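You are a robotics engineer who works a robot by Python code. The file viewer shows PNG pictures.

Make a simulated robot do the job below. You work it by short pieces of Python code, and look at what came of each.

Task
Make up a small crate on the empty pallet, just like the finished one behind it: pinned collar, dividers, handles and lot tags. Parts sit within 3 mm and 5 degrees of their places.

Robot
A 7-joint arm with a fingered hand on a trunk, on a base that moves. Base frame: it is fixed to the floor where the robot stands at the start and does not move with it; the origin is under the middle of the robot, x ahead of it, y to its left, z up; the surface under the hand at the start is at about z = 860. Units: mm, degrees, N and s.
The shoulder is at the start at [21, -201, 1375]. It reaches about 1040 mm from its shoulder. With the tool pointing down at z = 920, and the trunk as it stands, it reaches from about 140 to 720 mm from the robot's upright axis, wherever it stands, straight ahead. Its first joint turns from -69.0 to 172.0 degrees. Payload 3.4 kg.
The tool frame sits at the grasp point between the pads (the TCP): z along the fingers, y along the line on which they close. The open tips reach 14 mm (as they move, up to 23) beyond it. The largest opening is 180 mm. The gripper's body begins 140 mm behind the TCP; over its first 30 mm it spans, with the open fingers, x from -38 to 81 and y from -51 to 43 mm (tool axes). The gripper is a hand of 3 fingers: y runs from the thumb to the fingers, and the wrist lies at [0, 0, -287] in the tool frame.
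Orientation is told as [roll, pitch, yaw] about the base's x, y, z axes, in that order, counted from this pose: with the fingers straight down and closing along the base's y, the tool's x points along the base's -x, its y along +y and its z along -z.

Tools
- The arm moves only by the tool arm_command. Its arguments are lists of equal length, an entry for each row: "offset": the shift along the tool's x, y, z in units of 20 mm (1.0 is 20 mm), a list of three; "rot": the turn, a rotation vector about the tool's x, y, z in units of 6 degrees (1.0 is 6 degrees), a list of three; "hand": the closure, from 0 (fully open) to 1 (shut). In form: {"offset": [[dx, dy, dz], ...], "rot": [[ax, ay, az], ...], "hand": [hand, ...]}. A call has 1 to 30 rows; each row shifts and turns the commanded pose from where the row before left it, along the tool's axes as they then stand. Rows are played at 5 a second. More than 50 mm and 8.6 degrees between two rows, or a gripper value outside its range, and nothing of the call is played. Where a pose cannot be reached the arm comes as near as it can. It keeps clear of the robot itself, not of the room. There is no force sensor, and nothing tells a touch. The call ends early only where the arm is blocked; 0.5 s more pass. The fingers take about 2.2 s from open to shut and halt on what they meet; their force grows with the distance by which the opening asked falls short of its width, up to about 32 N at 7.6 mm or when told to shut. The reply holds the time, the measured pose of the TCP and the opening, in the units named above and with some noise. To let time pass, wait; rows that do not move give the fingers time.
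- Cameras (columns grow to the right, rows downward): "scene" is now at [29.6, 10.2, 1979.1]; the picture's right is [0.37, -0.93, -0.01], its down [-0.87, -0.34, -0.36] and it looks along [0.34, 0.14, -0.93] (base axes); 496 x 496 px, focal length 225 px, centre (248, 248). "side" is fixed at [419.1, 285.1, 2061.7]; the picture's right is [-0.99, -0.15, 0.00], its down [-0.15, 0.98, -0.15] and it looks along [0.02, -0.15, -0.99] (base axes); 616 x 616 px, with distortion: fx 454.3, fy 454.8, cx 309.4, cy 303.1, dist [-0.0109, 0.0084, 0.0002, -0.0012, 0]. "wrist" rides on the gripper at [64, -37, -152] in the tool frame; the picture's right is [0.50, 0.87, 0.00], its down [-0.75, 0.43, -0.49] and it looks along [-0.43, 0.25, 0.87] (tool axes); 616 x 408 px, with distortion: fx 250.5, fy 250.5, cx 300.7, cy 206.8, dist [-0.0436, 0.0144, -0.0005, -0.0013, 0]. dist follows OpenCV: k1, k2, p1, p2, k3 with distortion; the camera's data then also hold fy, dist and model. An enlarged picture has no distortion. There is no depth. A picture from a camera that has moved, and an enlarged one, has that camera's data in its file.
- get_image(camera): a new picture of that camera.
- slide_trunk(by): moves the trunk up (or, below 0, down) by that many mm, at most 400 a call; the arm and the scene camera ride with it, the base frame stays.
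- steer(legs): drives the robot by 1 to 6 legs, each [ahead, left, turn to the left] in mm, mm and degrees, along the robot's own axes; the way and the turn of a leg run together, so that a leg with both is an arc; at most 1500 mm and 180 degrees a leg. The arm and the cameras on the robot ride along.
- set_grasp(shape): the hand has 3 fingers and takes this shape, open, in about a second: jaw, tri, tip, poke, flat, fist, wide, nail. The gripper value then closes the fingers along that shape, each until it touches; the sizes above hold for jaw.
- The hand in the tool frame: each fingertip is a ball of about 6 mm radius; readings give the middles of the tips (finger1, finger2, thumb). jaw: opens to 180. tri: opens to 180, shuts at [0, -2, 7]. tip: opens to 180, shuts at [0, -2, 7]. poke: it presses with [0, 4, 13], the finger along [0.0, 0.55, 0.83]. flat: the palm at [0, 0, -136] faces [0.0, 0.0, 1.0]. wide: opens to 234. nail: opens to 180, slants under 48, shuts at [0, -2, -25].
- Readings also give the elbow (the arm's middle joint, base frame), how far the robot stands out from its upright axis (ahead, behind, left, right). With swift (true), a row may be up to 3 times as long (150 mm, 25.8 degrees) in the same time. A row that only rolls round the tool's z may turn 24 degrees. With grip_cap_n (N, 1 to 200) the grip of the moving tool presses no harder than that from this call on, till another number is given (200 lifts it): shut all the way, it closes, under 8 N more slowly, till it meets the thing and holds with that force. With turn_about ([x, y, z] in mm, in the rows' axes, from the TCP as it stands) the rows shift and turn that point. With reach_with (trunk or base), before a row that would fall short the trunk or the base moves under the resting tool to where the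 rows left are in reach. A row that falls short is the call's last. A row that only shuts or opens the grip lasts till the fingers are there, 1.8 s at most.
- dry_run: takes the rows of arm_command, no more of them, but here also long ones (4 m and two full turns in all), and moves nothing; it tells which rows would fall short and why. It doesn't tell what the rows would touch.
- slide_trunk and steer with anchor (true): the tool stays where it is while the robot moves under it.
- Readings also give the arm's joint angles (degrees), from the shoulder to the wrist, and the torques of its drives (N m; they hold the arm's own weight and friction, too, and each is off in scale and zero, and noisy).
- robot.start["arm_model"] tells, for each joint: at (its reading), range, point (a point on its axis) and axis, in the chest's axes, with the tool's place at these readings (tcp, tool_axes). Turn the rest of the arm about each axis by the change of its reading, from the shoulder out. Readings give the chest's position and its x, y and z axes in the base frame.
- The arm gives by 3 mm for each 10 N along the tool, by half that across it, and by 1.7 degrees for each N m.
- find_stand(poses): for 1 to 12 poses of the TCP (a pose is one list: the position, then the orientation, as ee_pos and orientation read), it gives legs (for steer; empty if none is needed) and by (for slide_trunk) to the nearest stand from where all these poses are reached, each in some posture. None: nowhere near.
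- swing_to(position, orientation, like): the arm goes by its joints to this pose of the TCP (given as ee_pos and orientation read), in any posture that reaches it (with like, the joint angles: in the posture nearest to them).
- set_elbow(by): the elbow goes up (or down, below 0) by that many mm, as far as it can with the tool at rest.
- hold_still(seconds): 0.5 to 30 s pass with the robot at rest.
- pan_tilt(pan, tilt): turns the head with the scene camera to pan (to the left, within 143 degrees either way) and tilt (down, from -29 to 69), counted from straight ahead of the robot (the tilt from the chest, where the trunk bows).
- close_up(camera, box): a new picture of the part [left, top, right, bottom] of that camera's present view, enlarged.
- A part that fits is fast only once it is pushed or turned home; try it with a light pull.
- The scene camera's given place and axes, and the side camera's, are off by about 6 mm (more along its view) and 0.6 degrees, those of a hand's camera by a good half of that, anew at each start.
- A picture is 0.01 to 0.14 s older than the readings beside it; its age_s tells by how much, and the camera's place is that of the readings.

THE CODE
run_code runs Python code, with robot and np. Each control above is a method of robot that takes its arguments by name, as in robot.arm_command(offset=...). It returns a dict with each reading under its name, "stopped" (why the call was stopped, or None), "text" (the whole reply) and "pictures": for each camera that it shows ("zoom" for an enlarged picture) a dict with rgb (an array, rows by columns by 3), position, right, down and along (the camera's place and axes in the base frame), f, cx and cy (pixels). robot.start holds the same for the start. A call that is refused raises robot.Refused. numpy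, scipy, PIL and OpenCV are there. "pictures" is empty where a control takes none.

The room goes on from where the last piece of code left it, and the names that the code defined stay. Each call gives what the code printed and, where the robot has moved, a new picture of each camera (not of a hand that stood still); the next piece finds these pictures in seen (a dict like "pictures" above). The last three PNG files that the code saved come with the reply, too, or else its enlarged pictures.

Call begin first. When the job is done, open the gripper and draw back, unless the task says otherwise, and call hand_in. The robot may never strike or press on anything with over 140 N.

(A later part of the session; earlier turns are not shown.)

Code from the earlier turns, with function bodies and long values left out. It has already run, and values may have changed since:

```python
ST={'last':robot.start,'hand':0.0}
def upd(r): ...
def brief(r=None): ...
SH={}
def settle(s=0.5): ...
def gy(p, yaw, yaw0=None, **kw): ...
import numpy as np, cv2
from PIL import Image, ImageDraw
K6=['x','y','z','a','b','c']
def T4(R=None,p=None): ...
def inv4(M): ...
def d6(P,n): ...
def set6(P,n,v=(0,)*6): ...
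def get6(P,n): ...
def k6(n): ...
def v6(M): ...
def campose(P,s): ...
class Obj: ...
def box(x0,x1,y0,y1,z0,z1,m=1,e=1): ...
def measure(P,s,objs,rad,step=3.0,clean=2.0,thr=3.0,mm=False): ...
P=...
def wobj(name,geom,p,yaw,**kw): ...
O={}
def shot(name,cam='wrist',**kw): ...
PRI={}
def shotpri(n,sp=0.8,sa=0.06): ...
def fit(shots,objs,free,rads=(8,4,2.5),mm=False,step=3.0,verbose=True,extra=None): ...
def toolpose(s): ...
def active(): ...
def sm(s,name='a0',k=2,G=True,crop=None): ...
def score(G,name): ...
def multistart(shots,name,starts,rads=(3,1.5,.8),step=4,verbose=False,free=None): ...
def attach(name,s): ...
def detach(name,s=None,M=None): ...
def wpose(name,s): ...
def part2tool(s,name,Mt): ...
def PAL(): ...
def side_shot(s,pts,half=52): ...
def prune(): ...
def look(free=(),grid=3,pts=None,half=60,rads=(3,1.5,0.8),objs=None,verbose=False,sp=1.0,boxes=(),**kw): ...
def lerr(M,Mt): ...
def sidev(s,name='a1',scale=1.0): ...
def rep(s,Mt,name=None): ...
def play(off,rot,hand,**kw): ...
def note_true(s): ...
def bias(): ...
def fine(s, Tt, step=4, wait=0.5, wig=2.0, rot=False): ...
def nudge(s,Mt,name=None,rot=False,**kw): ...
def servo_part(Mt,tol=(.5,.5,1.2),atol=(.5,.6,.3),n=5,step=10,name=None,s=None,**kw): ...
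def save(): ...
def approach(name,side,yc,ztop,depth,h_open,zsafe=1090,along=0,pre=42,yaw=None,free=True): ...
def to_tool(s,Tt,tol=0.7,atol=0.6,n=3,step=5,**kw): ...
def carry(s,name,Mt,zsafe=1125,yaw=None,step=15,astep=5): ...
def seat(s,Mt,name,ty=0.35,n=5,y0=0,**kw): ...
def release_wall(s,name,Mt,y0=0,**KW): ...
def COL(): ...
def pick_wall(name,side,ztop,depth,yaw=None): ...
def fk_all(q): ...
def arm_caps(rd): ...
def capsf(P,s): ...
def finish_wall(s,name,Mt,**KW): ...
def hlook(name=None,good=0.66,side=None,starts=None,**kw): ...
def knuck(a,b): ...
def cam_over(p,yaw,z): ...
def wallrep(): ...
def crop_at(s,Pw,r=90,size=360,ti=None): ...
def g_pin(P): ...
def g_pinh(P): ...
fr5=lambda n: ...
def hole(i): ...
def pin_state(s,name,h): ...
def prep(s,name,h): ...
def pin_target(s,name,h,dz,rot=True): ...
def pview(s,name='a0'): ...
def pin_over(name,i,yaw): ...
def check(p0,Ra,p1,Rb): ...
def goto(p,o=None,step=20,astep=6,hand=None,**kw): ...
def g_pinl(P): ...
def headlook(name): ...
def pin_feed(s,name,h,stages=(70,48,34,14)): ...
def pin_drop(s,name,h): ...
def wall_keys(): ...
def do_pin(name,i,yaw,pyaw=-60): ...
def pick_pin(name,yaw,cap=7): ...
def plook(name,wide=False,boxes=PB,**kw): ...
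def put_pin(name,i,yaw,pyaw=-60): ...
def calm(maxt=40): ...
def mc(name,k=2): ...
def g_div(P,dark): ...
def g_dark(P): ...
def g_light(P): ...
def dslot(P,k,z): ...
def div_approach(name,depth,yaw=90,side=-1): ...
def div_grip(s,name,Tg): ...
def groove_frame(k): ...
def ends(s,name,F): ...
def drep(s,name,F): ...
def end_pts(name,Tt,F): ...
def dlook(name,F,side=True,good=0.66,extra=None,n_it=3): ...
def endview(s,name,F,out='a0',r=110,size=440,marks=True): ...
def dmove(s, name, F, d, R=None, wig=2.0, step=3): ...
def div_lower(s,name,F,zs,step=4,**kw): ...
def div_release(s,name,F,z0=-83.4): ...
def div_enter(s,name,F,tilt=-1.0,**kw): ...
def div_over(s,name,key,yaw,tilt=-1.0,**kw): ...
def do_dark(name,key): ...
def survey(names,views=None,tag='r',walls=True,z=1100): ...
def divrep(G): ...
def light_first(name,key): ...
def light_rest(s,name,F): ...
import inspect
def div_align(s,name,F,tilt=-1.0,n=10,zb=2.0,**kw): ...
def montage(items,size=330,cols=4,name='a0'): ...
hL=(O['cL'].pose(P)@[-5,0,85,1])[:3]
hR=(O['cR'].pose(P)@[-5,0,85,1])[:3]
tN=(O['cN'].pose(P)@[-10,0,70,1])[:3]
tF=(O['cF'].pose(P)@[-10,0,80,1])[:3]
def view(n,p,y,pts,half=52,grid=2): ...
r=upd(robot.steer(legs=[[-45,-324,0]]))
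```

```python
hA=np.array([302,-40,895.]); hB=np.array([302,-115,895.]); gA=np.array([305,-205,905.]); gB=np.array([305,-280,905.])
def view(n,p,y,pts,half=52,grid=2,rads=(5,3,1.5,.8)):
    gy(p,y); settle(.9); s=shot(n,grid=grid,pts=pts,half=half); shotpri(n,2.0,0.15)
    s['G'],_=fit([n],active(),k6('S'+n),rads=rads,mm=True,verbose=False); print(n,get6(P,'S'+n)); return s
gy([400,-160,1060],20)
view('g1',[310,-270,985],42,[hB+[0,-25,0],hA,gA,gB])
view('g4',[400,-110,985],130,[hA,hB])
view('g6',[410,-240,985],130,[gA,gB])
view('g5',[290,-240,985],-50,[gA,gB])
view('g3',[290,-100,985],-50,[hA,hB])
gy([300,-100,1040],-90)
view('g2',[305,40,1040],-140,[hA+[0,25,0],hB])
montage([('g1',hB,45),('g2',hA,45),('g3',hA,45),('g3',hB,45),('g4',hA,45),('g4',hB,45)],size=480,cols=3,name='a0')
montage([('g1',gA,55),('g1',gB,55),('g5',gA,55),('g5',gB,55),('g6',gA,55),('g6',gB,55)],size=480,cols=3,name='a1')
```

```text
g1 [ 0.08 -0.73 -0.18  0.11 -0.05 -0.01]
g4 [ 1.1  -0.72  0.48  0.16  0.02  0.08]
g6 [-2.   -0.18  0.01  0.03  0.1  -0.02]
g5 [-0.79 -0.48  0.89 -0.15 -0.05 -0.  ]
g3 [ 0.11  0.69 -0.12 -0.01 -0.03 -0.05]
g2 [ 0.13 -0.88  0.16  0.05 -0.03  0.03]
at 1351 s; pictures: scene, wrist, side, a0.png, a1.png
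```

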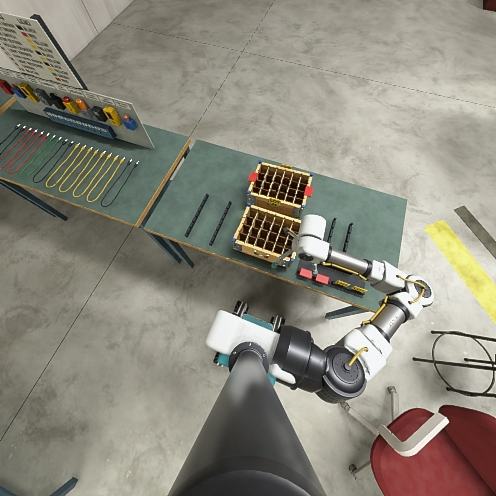

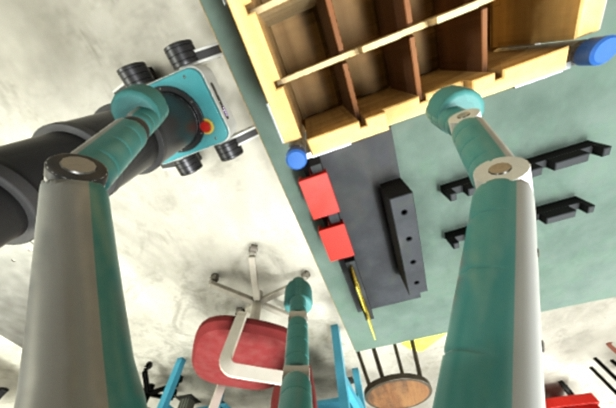

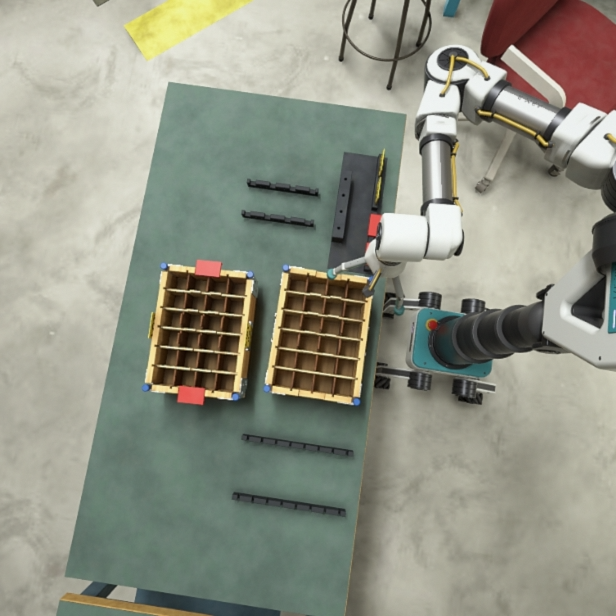

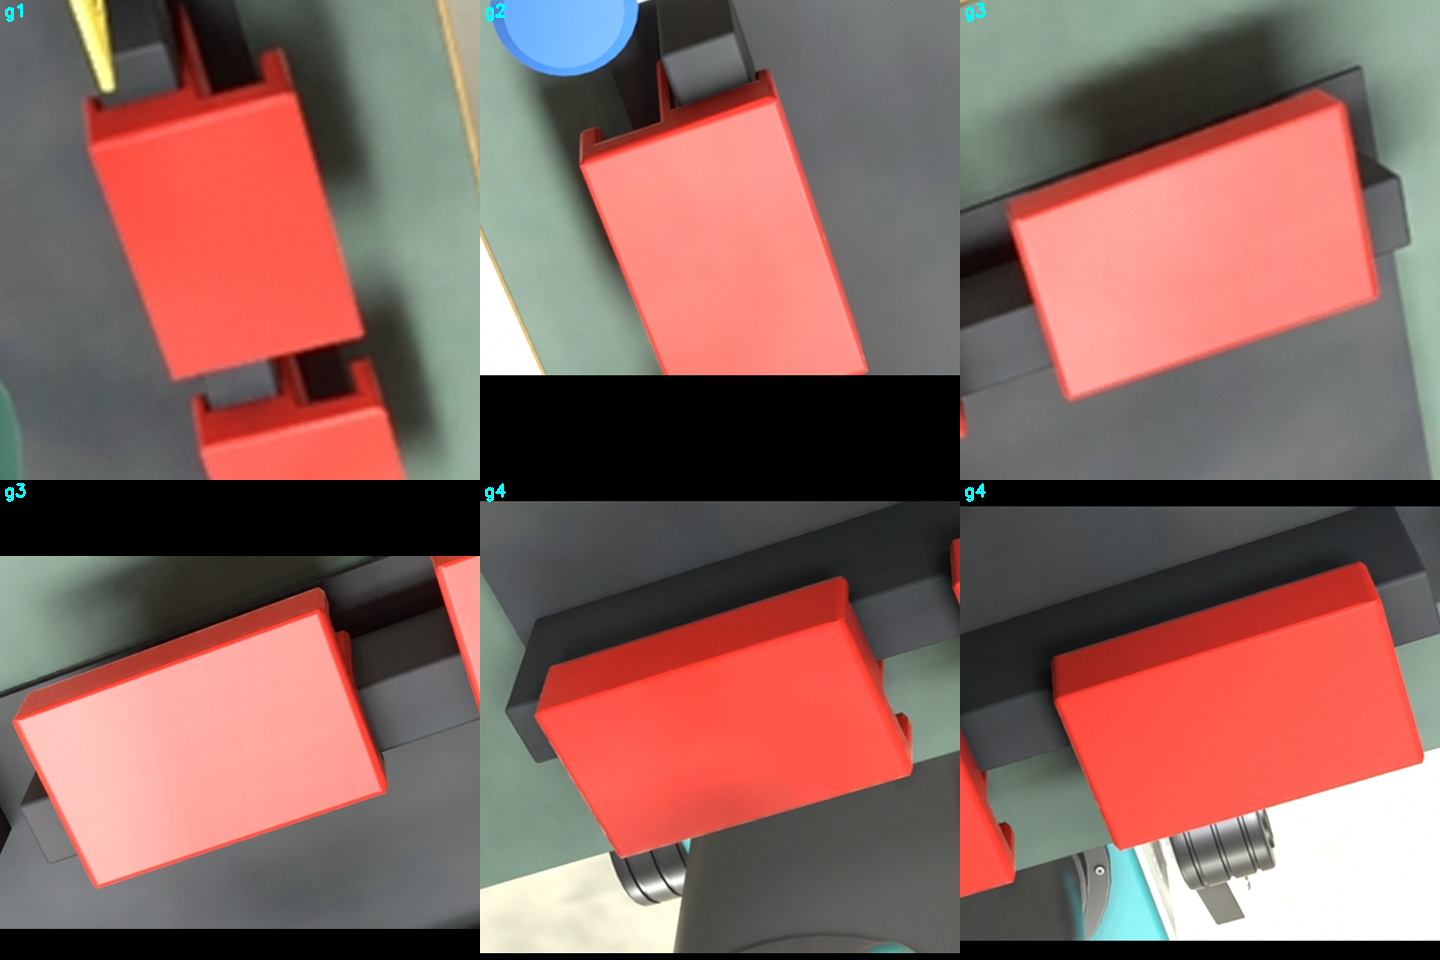

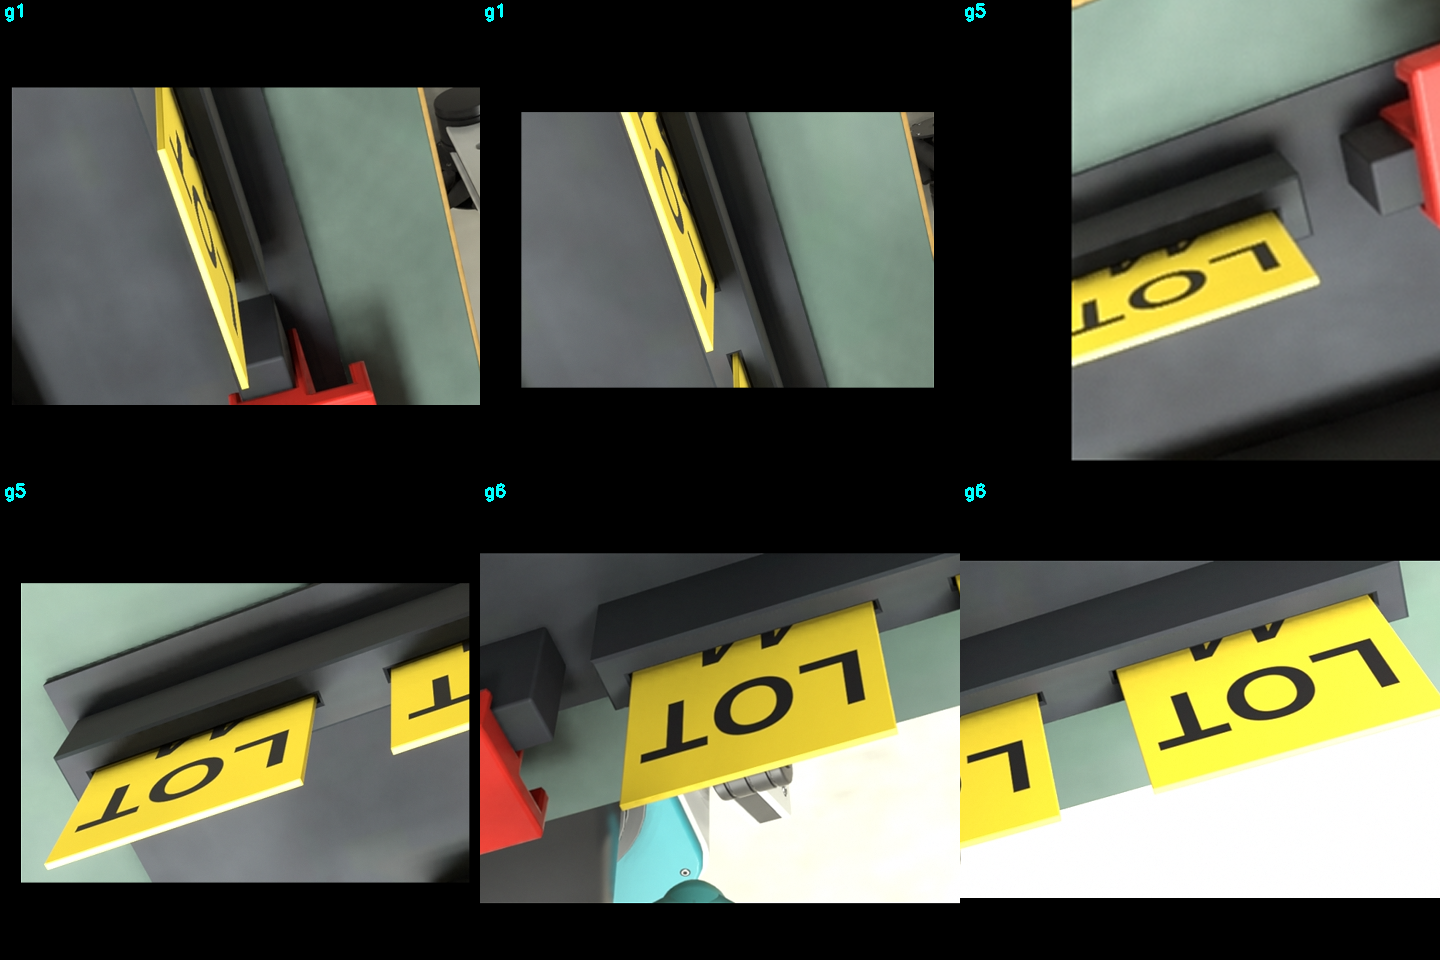

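```python
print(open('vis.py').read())
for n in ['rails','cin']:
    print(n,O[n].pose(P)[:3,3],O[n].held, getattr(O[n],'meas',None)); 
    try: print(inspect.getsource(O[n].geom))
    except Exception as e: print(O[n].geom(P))
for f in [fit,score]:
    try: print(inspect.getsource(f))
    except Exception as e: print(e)
```

```text
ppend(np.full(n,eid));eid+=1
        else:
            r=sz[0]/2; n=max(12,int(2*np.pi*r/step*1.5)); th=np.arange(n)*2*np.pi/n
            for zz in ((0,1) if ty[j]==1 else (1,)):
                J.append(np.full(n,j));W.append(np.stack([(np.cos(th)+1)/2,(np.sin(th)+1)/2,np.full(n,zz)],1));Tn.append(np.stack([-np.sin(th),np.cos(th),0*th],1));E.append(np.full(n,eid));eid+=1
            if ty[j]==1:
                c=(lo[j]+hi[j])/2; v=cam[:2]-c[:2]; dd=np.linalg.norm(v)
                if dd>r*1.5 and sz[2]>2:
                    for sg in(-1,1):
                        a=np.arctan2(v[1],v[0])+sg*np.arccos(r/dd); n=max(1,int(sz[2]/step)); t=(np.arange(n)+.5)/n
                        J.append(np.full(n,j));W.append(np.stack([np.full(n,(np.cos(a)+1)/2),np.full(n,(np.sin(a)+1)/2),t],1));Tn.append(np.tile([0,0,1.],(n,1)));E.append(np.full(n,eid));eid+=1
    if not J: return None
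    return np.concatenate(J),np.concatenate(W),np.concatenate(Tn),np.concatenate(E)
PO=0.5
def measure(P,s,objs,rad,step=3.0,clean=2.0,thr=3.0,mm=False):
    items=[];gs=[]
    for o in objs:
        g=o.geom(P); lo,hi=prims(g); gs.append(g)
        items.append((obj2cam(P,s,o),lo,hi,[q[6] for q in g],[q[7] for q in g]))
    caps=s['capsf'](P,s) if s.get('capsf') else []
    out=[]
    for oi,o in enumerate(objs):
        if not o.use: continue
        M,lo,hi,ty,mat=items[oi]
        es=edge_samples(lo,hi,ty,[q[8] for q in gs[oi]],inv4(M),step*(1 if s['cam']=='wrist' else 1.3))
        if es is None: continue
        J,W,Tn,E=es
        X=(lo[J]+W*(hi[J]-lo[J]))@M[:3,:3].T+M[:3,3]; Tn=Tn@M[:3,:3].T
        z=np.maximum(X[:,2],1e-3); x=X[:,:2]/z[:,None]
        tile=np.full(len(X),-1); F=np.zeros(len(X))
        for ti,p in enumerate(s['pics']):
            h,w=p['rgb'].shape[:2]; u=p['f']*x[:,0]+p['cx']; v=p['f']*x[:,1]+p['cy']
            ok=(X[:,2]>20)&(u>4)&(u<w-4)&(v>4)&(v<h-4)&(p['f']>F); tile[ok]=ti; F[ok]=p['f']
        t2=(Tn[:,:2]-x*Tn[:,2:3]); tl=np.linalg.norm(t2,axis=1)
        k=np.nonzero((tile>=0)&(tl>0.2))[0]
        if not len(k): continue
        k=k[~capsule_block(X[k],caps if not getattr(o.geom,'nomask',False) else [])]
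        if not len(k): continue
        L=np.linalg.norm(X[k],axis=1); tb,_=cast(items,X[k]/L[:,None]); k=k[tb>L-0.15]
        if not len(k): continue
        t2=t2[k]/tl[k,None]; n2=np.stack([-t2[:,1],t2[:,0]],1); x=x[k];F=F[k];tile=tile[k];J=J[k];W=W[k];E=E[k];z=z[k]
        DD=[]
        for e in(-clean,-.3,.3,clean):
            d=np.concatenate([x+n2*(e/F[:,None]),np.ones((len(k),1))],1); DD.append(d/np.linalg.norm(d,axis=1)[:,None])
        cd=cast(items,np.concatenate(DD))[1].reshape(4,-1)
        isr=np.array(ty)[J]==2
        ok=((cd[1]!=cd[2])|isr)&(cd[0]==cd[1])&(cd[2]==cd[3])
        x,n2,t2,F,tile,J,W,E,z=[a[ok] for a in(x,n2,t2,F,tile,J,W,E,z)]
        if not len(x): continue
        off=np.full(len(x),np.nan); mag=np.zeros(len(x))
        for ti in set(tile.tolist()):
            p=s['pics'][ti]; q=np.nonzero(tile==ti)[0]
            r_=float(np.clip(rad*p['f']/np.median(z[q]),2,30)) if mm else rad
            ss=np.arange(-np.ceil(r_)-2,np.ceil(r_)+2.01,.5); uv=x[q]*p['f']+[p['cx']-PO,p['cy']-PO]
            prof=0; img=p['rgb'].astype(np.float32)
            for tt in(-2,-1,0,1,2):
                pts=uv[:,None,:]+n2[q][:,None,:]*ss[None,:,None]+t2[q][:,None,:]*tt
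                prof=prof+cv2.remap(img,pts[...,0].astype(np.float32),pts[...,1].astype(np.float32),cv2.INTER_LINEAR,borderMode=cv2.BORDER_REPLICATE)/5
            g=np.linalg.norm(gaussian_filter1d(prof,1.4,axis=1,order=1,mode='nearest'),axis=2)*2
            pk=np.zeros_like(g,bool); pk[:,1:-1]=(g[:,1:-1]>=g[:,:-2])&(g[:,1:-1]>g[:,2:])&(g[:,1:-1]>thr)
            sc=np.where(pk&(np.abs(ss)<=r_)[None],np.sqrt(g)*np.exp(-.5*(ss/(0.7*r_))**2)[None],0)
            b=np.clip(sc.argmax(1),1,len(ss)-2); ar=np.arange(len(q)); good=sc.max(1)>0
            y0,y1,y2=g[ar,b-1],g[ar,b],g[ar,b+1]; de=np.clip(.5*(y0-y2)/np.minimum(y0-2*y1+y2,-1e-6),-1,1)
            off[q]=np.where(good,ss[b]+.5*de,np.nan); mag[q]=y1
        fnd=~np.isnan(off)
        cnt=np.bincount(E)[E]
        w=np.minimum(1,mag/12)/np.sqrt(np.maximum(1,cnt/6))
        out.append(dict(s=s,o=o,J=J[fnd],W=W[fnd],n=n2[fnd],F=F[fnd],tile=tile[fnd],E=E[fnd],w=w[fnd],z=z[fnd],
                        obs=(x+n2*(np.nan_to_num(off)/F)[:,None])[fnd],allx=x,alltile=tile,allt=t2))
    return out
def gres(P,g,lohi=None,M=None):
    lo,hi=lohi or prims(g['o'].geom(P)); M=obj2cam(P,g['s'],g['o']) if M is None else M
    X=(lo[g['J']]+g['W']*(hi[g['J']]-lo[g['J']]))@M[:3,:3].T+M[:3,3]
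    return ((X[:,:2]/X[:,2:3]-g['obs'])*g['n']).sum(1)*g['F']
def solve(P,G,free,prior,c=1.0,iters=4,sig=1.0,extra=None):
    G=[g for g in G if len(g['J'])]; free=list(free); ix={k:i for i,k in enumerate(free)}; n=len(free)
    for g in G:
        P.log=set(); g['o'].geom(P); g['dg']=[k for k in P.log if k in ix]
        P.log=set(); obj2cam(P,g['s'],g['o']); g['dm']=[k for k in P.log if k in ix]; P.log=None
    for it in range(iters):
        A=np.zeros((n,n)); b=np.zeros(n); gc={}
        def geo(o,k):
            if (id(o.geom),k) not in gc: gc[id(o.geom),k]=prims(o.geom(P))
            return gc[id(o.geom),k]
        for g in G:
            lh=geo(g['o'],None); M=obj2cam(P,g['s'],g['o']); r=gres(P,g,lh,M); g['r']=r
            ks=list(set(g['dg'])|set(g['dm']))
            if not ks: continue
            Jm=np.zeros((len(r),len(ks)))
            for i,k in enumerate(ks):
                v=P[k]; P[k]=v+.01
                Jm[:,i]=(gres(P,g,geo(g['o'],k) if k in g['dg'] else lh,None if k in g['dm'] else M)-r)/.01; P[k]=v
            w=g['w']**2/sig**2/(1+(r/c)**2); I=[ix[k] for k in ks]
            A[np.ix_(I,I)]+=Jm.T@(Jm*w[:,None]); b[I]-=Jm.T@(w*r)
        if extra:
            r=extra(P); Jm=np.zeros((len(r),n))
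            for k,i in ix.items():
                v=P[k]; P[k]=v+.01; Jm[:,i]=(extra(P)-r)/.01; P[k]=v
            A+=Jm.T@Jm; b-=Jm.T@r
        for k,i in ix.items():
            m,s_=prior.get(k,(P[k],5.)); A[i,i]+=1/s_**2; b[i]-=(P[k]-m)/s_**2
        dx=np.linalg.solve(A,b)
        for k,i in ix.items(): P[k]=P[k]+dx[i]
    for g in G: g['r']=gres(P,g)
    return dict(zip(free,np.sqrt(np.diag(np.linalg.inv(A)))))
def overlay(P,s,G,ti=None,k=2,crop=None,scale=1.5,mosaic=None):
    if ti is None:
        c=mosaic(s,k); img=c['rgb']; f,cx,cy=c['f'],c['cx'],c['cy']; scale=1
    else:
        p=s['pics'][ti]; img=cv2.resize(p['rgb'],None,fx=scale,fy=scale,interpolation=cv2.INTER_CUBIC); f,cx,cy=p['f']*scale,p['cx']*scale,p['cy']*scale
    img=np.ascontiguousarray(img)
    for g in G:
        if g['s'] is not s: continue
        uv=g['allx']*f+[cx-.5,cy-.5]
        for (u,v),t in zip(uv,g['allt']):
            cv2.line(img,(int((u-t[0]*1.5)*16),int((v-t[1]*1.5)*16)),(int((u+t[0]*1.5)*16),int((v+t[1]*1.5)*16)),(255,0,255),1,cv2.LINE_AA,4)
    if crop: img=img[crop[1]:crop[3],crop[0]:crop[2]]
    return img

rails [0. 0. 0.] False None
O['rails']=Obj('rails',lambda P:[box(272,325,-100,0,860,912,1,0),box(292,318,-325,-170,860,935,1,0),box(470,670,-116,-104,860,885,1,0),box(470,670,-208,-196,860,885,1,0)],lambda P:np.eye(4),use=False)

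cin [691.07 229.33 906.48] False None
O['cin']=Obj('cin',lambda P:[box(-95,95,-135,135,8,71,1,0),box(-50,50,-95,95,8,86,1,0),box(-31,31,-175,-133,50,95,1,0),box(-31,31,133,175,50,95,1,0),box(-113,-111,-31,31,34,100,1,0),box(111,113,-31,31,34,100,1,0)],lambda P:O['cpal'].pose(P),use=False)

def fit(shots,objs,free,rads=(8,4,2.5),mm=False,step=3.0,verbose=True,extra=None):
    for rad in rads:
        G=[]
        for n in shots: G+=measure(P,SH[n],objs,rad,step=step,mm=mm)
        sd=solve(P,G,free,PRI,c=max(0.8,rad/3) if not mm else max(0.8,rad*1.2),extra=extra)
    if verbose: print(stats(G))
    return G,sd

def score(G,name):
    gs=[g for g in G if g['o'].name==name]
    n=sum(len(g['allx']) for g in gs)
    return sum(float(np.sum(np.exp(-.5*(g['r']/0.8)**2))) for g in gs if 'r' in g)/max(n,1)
at 1351 s; pictures: none, as the robot has not moved
```

```python
for k,v in dict(HW=30,Hc=7.4,Hi=9.9,Ho=9.9,Hl=26.6,Hlt=3.3,Ht=3.5,Hs=10,Hid=17,Hod=36,Hld=13,GW=30,GH=60,GT=2.0).items(): P[k]=v
def g_handle(P):
    W=P['HW']
    return [box(-P['Hl'],P['Hi'],-W,W,-P['Ht'],0,9),box(-P['Ho'],P['Hi'],-W,W,-P['Hs'],-P['Ht'],9),
            box(P['Hc'],P['Hi'],-W,W,-P['Hid'],-P['Hs'],9),box(-P['Ho'],-P['Hc'],-W,W,-P['Hod'],-P['Hs'],9),
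            box(-P['Hl'],-P['Hl']+P['Hlt'],-W,W,-P['Hld'],-P['Ht'],9)]
def g_tag(P): return [box(-P['GT']/2,P['GT']/2,-P['GW'],P['GW'],0,P['GH'],10)]
def relobj(name,geom,parent,p):
    set6(P,name); return Obj(name,geom,lambda P,parent=parent,p=p,name=name:O[parent].pose(P)@T4(None,p)@d6(P,name))
O['cin']=Obj('cin',lambda P:[box(-95,95,-135,135,8,71,1,0),box(-50,50,-95,95,8,86,1,0)],lambda P:O['cpal'].pose(P),use=False)
O['rails']=Obj('rails',lambda P:[box(470,670,-116,-104,860,885,1,0),box(470,670,-208,-196,860,885,1,0)],lambda P:np.eye(4),use=False)
O['chL']=relobj('chL',g_handle,'cL',[0,0,89.5]); O['chR']=relobj('chR',g_handle,'cR',[0,0,89.5])
O['cgN']=relobj('cgN',g_tag,'cN',[-8.8,0,38.4]); O['cgF']=relobj('cgF',g_tag,'cF',[-8.8,0,38.4])
# rough places from pixels of the montages
def mray(n,Pw,mmr,uv,size=480):
    s_=SH[n]; C=campose(P,s_); X=(inv4(C)@np.r_[Pw,1])[:3]
    d=np.array([X[0]+(uv[0]-size/2)*2*mmr/size,X[1]+(uv[1]-size/2)*2*mmr/size,X[2]]); return C[:3,3],C[:3,:3]@d/np.linalg.norm(d)
def tri2(rs):
    A=sum(np.eye(3)-np.outer(d,d) for o,d in rs); b=sum((np.eye(3)-np.outer(d,d))@o for o,d in rs); X=np.linalg.solve(A,b)
    return X,[round(float(np.linalg.norm(np.cross(X-o,d))),2) for o,d in rs]
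print('A +x+y',tri2([mray('g3',hA,45,(1378-960,297)),mray('g4',hA,45,(537-480,716-480))]))
print('A -x-y',tri2([mray('g3',hA,45,(1010-960,225)),mray('g4',hA,45,(911-480,773-480))]))
print('B +x+y',tri2([mray('g3',hB,45,(385,792-480)),mray('g4',hB,45,(1055-960,702-480))]))
print('B -x-y',tri2([mray('g3',hB,45,(14,720-480)),mray('g4',hB,45,(1423-960,761-480))]))
print('tagA +y',tri2([mray('g1',gA,55,(246,388)),mray('g6',gA,55,(622-480,809-480))]))
print('tagA -y',tri2([mray('g1',gA,55,(161,151)),mray('g6',gA,55,(897-480,734-480))]))
print('tagB +y',tri2([mray('g5',gB,55,(303,783-480)),mray('g6',gB,55,(1153-960,791-480))]))
```

```text
A +x+y (array([320.21, -12.78, 904.12]), [0.1, 0.1])
A -x-y (array([285.01, -72.35, 904.28]), [0.45, 0.45])
B +x+y (array([320.95, -92.72, 904.6 ]), [0.32, 0.32])
B -x-y (array([ 285.42, -151.81,  903.92]), [0.1, 0.1])
tagA +y (array([ 311.24, -185.29,  933.52]), [0.12, 0.12])
tagA -y (array([ 311.81, -245.17,  934.14]), [0.28, 0.28])
tagB +y (array([ 312.31, -265.09,  933.69]), [0.07, 0.07])
at 1351 s; pictures: none, as the robot has not moved
```

```python
O['HA']=wobj('HA',g_handle,[311.2,-42.4,904.2],0.5); O['HB']=wobj('HB',g_handle,[311.8,-122.4,904.2],0.5)
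O['GA']=wobj('GA',g_tag,[311.8,-215.3,873.8],0.5); O['GB']=wobj('GB',g_tag,[312.5,-295.2,873.8],0.5)
for k,v in dict(RW=7.0,RL=80,RH=30,QW=8,QL=80,QH=30).items(): P[k]=v
def g_hrail(P): return [box(-P['RW'],P['RW'],-P['RL'],P['RL'],-P['RH'],0,11)]
def g_grail(P): return [box(-P['QW'],P['QW'],-P['QL'],P['QL'],-P['QH'],0,11)]
O['hrail']=wobj('hrail',g_hrail,[311.5,-82.4,894.2],0.5); O['grail']=wobj('grail',g_grail,[312.2,-255.3,894],0.5)
P['QL']=76
gs=['g1','g2','g3','g4','g5','g6']; hs=['h1','h2','h3','h4','h5']
def ov(n,Pw,mmr,G,size=480):
    s_=SH[n]; X=(inv4(campose(P,s_))@np.r_[Pw,1])[:3]
    best=None
    for ti,p in enumerate(s_['pics']):
        u,v=p['f']*X[0]/X[2]+p['cx'],p['f']*X[1]/X[2]+p['cy']; h,w=p['rgb'].shape[:2]
        r=p['f']*mmr/X[2]; m=min(u,v,w-u,h-v)
        if m>0: 
            key=(min(m/r,.55),p['f'])
            if best is None or key>best[0]: best=(key,p,u,v,r)
    if best is None: return np.zeros((size,size,3),np.uint8)
    _,p,u,v,r=best; k=size/(2*r)
    im=np.ascontiguousarray(cv2.warpAffine(p['rgb'],np.array([[k,0,size/2-.5-k*(u-.5)],[0,k,size/2-.5-k*(v-.5)]]),(size,size),flags=cv2.INTER_CUBIC))
    for g in G or []:
        if g['s'] is not s_: continue
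        uv=(g['allx']-X[:2]/X[2])*p['f']*k+size/2-.5
        for (a,b),t in zip(uv,g['allt']):
            if 0<a<size and 0<b<size: cv2.line(im,(int((a-t[0]*2)*16),int((b-t[1]*2)*16)),(int((a+t[0]*2)*16),int((b+t[1]*2)*16)),(0,255,255),1,cv2.LINE_AA,4)
    cv2.putText(im,n,(4,16),cv2.FONT_HERSHEY_SIMPLEX,.55,(0,255,255),2); return im
def ovs(items,name='a0',cols=3,size=480,draw=True):
    Gc={}; ims=[]
    for n,Pw,mmr in items:
        if n not in Gc: Gc[n]=measure(P,SH[n],active(),2.5,step=2) if draw else None
        ims.append(ov(n,Pw,mmr,Gc[n],size))
    while len(ims)%cols: ims.append(np.zeros((size,size,3),np.uint8))
    Image.fromarray(np.vstack([np.hstack(ims[i:i+cols]) for i in range(0,len(ims),cols)])).save(name+'.png')
new=['HA','HB','GA','GB','chL','chR','cgN','cgF','hrail','grail']
ob=[o if o.name in new else Obj(o.name,o.geom,o.pose,o.held,False) for o in active()]
G,sd=fit(gs+hs,ob,sum([k6(n) for n in new[:8]],[]),rads=(2.5,1.5,.8),mm=True,step=2)
ovs([('g1',hB,45),('g2',hA,45),('g4',hB,45),('h1',hL,45),('h2',hL,45),('h5',hR,45)],'a0')
ovs([('g1',gA,55),('g5',gB,55),('g6',gA,55),('h3',tN,55),('h4',tN,55),('h2',tF,55)],'a1')
for n in new[:8]: print(n,get6(P,n),round(score(G,n),2))
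```

```text
{'g1': (696, 0.99), 'g2': (576, 0.6), 'g3': (731, 0.55), 'g4': (559, 0.72), 'g5': (593, 0.98), 'g6': (722, 0.61), 'h1': (230, 1.13), 'h2': (293, 0.65), 'h3': (280, 0.21), 'h4': (246, 0.41), 'h5': (234, 0.7)}
HA [-0.37  0.06 -0.64  0.21  0.5  -0.03] 0.61
HB [-0.34  0.16 -0.67 -0.09  1.26  0.09] 0.54
GA [ 0.08 -0.14 -0.3  -0.01 -0.18 -0.25] 0.67
GB [ 0.22 -0.24  0.03 -0.27 -0.33  0.04] 0.64
chL [ 0.42 -0.43  0.31  0.27  0.23 -0.15] 0.62
chR [ 0.63  0.99  0.78 -0.73  1.59  0.24] 0.56
cgN [ 0.96  0.03 -1.71 -0.01 -0.63 -0.17] 0.39
cgF [-5.48 -0.2  -1.23 -0.25  5.55  0.16] 0.43
at 1351 s; pictures: a0.png, a1.png
```

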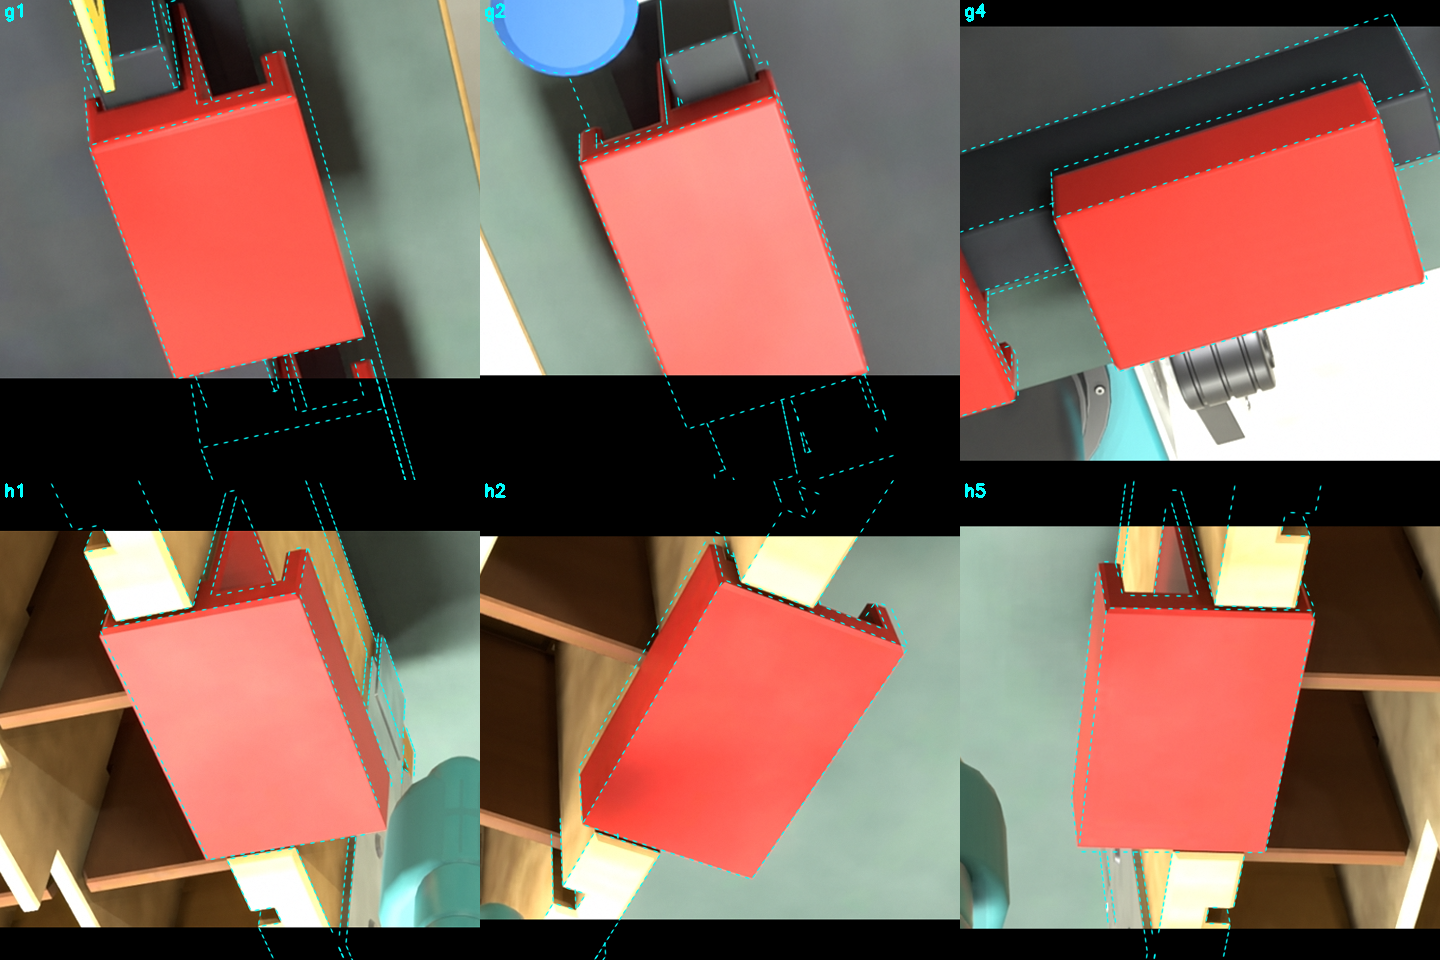

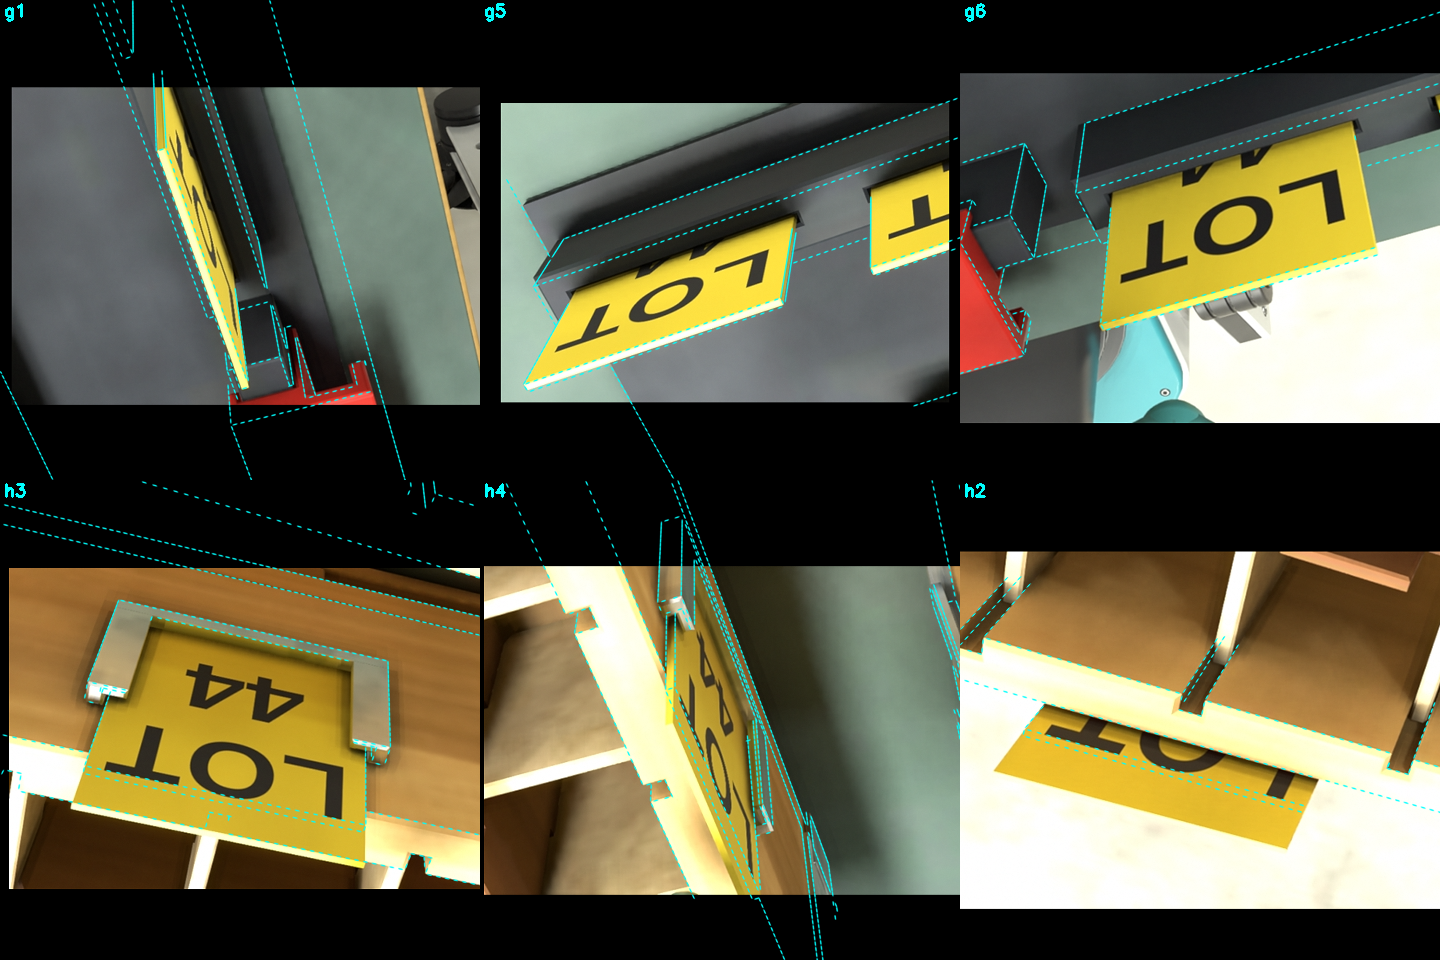

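```python
P['GH']=70; P['Hid']=15.5; P['Hod']=38
O['GA']=wobj('GA',g_tag,[311.8,-215.4,863.8],0.4); O['GB']=wobj('GB',g_tag,[312.6,-295.4,863.8],0.5)
for n in ['cgN','cgF','chL','chR']: set6(P,n)
for k,sg in zip(K6,[.6,.6,.05,.3,1,.3]): PRI['cgN.'+k]=(0,sg); PRI['cgF.'+k]=(0,sg)
for n in ['chL','chR','HA','HB']:
    PRI[n+'.a']=(0,.15)
for n in ['chL','chR']: PRI[n+'.b']=(0,.5); PRI[n+'.x']=(0,.3)
print(K6)
ob=[o if o.name in new else Obj(o.name,o.geom,o.pose,o.held,False) for o in active()]
geo=['HW','Hi','Ho','Hc','Hl','Hlt','Ht','Hs','Hid','Hod','Hld','GW','GH','GT','RW','RL','QW','QL']
PRI['Hc']=(7.4,.3); PRI['Hi']=(9.9,.3)
fr=sum([k6(n) for n in new[:8]],[])+['hrail.x','hrail.y','hrail.z','hrail.c','grail.x','grail.y','grail.z','grail.c']
G,sd=fit(gs+hs,ob,fr+['GH','Hid','Hod'],rads=(2.5,1.5),mm=True,step=2)
G,sd=fit(gs+hs,ob,fr+geo,rads=(1.2,.8),mm=True,step=2)
G,sd=fit(gs+hs,active(),fr+geo+sum([k6('S'+n) for n in gs+hs],[]),rads=(.8,.6,.5),mm=True,step=2)
print({k:(round(float(P[k]),2),round(float(sd[k]),2)) for k in geo})
for n in new[:8]: print(n,get6(P,n),round(score(G,n),2),v6(O[n].pose(P)))
ovs([('g1',hB,45),('g2',hA,45),('g4',hB,45),('h1',hL,45),('h2',hL,45),('h5',hR,45)],'a0')
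ovs([('g1',gA,55),('g5',gB,55),('g6',gA,55),('h3',tN,55),('h4',tN,55),('h2',tF,55)],'a1')
```

```text
['x', 'y', 'z', 'a', 'b', 'c']
{'g1': (632, 1.27), 'g2': (559, 0.69), 'g3': (708, 0.69), 'g4': (591, 0.46), 'g5': (640, 1.03), 'g6': (698, 0.5), 'h1': (171, 1.39), 'h2': (395, 0.53), 'h3': (313, 0.36), 'h4': (312, 0.64), 'h5': (264, 0.64)}
{'g1': (722, 0.36), 'g2': (489, 0.59), 'g3': (779, 0.55), 'g4': (582, 0.4), 'g5': (613, 0.44), 'g6': (695, 0.28), 'h1': (188, 0.84), 'h2': (369, 0.26), 'h3': (307, 0.25), 'h4': (310, 0.28), 'h5': (249, 0.58)}
{'g1': (2065, 0.25), 'g2': (2498, 0.35), 'g3': (2068, 0.38), 'g4': (1651, 0.32), 'g5': (1497, 0.3), 'g6': (1118, 0.27), 'h1': (2114, 0.28), 'h2': (1874, 0.26), 'h3': (4799, 0.24), 'h4': (4622, 0.33), 'h5': (2430, 0.29)}
{'HW': (29.9, 0.02), 'Hi': (10.19, 0.06), 'Ho': (10.06, 0.07), 'Hc': (8.04, 0.06), 'Hl': (26.46, 0.06), 'Hlt': (4.02, 0.06), 'Ht': (4.82, 0.08), 'Hs': (8.63, 0.09), 'Hid': (14.2, 0.09), 'Hod': (38.44, 0.34), 'Hld': (13.77, 0.12), 'GW': (30.01, 0.03), 'GH': (69.66, 0.11), 'GT': (1.6, 0.03), 'RW': (6.87, 0.02), 'RL': (79.81, 0.04), 'QW': (7.95, 0.04), 'QL': (77.62, 0.06)}
HA [-0.5   0.11 -0.55 -0.02  0.31 -0.09] 0.78 [310.7  -42.29 903.65  -0.02   0.31   0.41]
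HB [-0.49  0.23 -0.43 -0.18  0.08  0.  ] 0.76 [ 311.31 -122.18  903.77   -0.18    0.08    0.5 ]
GA [-0.13  0.09 -0.23 -0.16  0.01  0.07] 0.9 [ 311.67 -215.31  863.57   -0.16    0.01    0.47]
GB [-0.19  0.07  0.08 -0.19 -0.09 -0.04] 0.89 [ 312.41 -295.33  863.88   -0.19   -0.09    0.46]
chL [ 0.33 -0.48  0.63  0.04 -0.23 -0.27] 0.78 [682.71 371.76 996.61  -0.14  -0.22 -87.1 ]
chR [ 0.42  0.44  0.57 -0.05  0.17  0.25] 0.73 [698.51  86.95 996.55  -0.17   0.09  93.42]
cgN [ 0.53 -0.04  0.   -0.07 -0.17 -0.05] 0.78 [579.97 223.14 944.88  -0.06  -0.17   3.12]
cgF [-0.03  0.01 -0.   -0.02  0.08  0.02] 0.76 [ 802.73  235.5   944.88    0.12    0.04 -176.81]
at 1351 s; pictures: a0.png, a1.png
```

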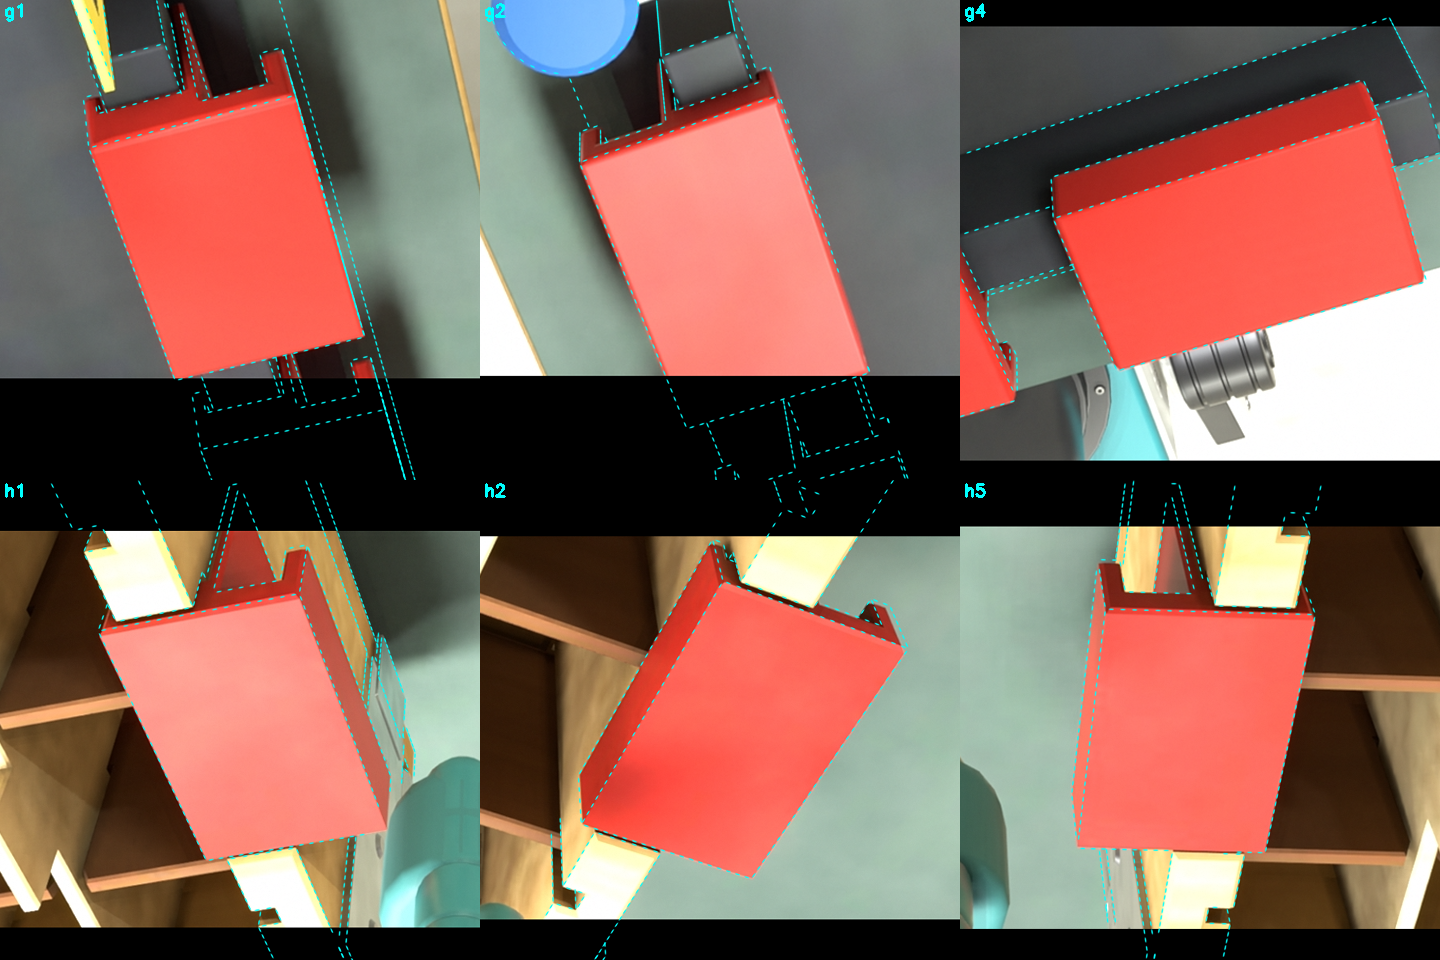

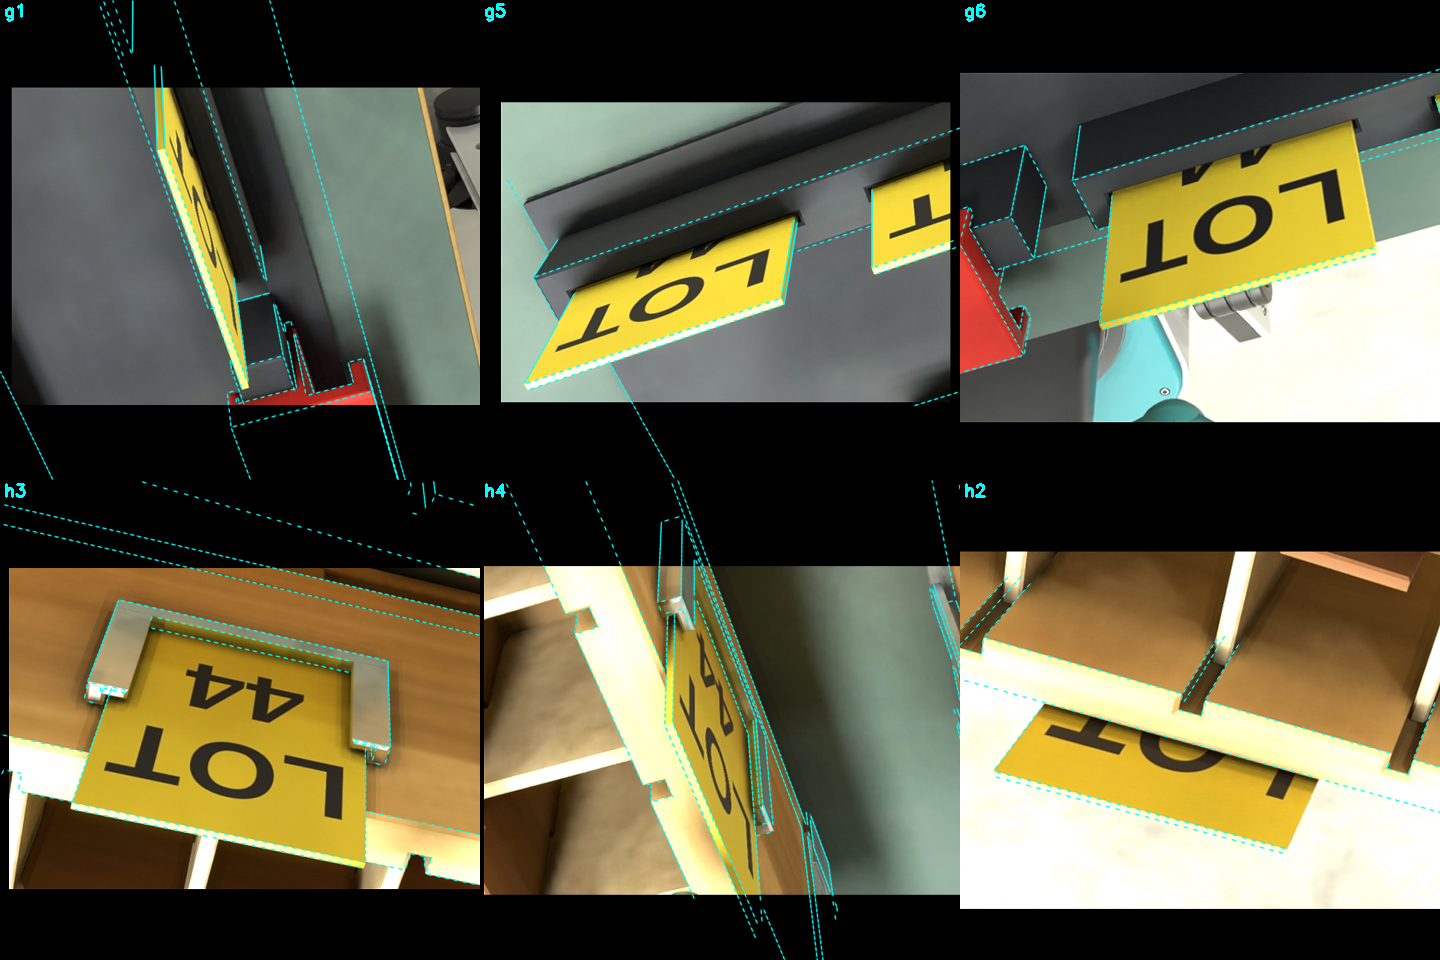

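```python
rs=['r0','r1','r2','r3']
PRI['nw']=(31,1);PRI['nd']=(9.5,2)
ob=[o if o.name in('SW1','SW2','LW1','LW2') else Obj(o.name,o.geom,o.pose,o.held,False) for o in active()]
G,sd=fit(rs+['g2','h3','h4'],ob,['nw','nd'],rads=(1.5,.8,.6),mm=True,step=1.2)
print(P['nw'],P['nd'],sd)
for n in ['HA','HB']: PRI.pop(n+'.a',None)
save()
s,Tg=approach('HA',+1,-4.7,0,0.5,0.55,zsafe=1050,pre=40,yaw=-90)
C=toolpose(s)
for c in s['capsf'](P,s): print([np.round((campose(P,s)@np.r_[q,1])[:3]) if np.ndim(q) else q for q in c])
brief(); sm(s,crop=(100,0,1100,760))
```

```text
{'r0': (3313, 0.17), 'r1': (3238, 0.21), 'r2': (3304, 0.22), 'r3': (3098, 0.2), 'g2': (1161, 0.26), 'h3': (1522, 0.22), 'h4': (1937, 0.26)}
30.923986926180714 9.976312977193198 {'nw': np.float64(0.022148875795850273), 'nd': np.float64(0.05033252195523252)}
  above [-0.93  0.51 -2.04 -0.11 -0.14  0.11] sc 0.90 [310.59 -42.44 902.81  -1.21   0.46   0.51]
[array([ 336.,   -9., 1074.]), array([ 354.,   24., 1016.]), 10]
[array([ 354.,   24., 1016.]), array([344.,   6., 940.]), 9.5]
[array([345.,   8., 950.]), array([344.,   6., 940.]), 15.5]
[array([ 336.,  -77., 1074.]), array([ 355., -109., 1016.]), 10]
[array([ 355., -109., 1016.]), array([344., -91., 939.]), 9.5]
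[array([346., -93., 949.]), array([344., -91., 939.]), 15.5]
[array([ 277.,  -43., 1074.]), array([ 240.,  -44., 1017.]), 10]
[array([ 240.,  -44., 1017.]), array([261., -43., 940.]), 9.5]
[array([258., -43., 949.]), array([261., -43., 940.]), 15.5]
t 1357.0 pos [315.6, -43.1, 943.5] ori [-0.1, 0.1, -89.6] w 80.5 stop None 
   q [62.6, 49.8, -84.8, 132.6, 66.2, -90.2, 81.0] elb [166.7, -374.8, 1242.2] tips [[40.8, 23.9, 6.9], [-41.0, 22.4, 7.2], [0.7, -46.9, 7.3]]
at 1357 s; pictures: scene, wrist, side, a0.png
```

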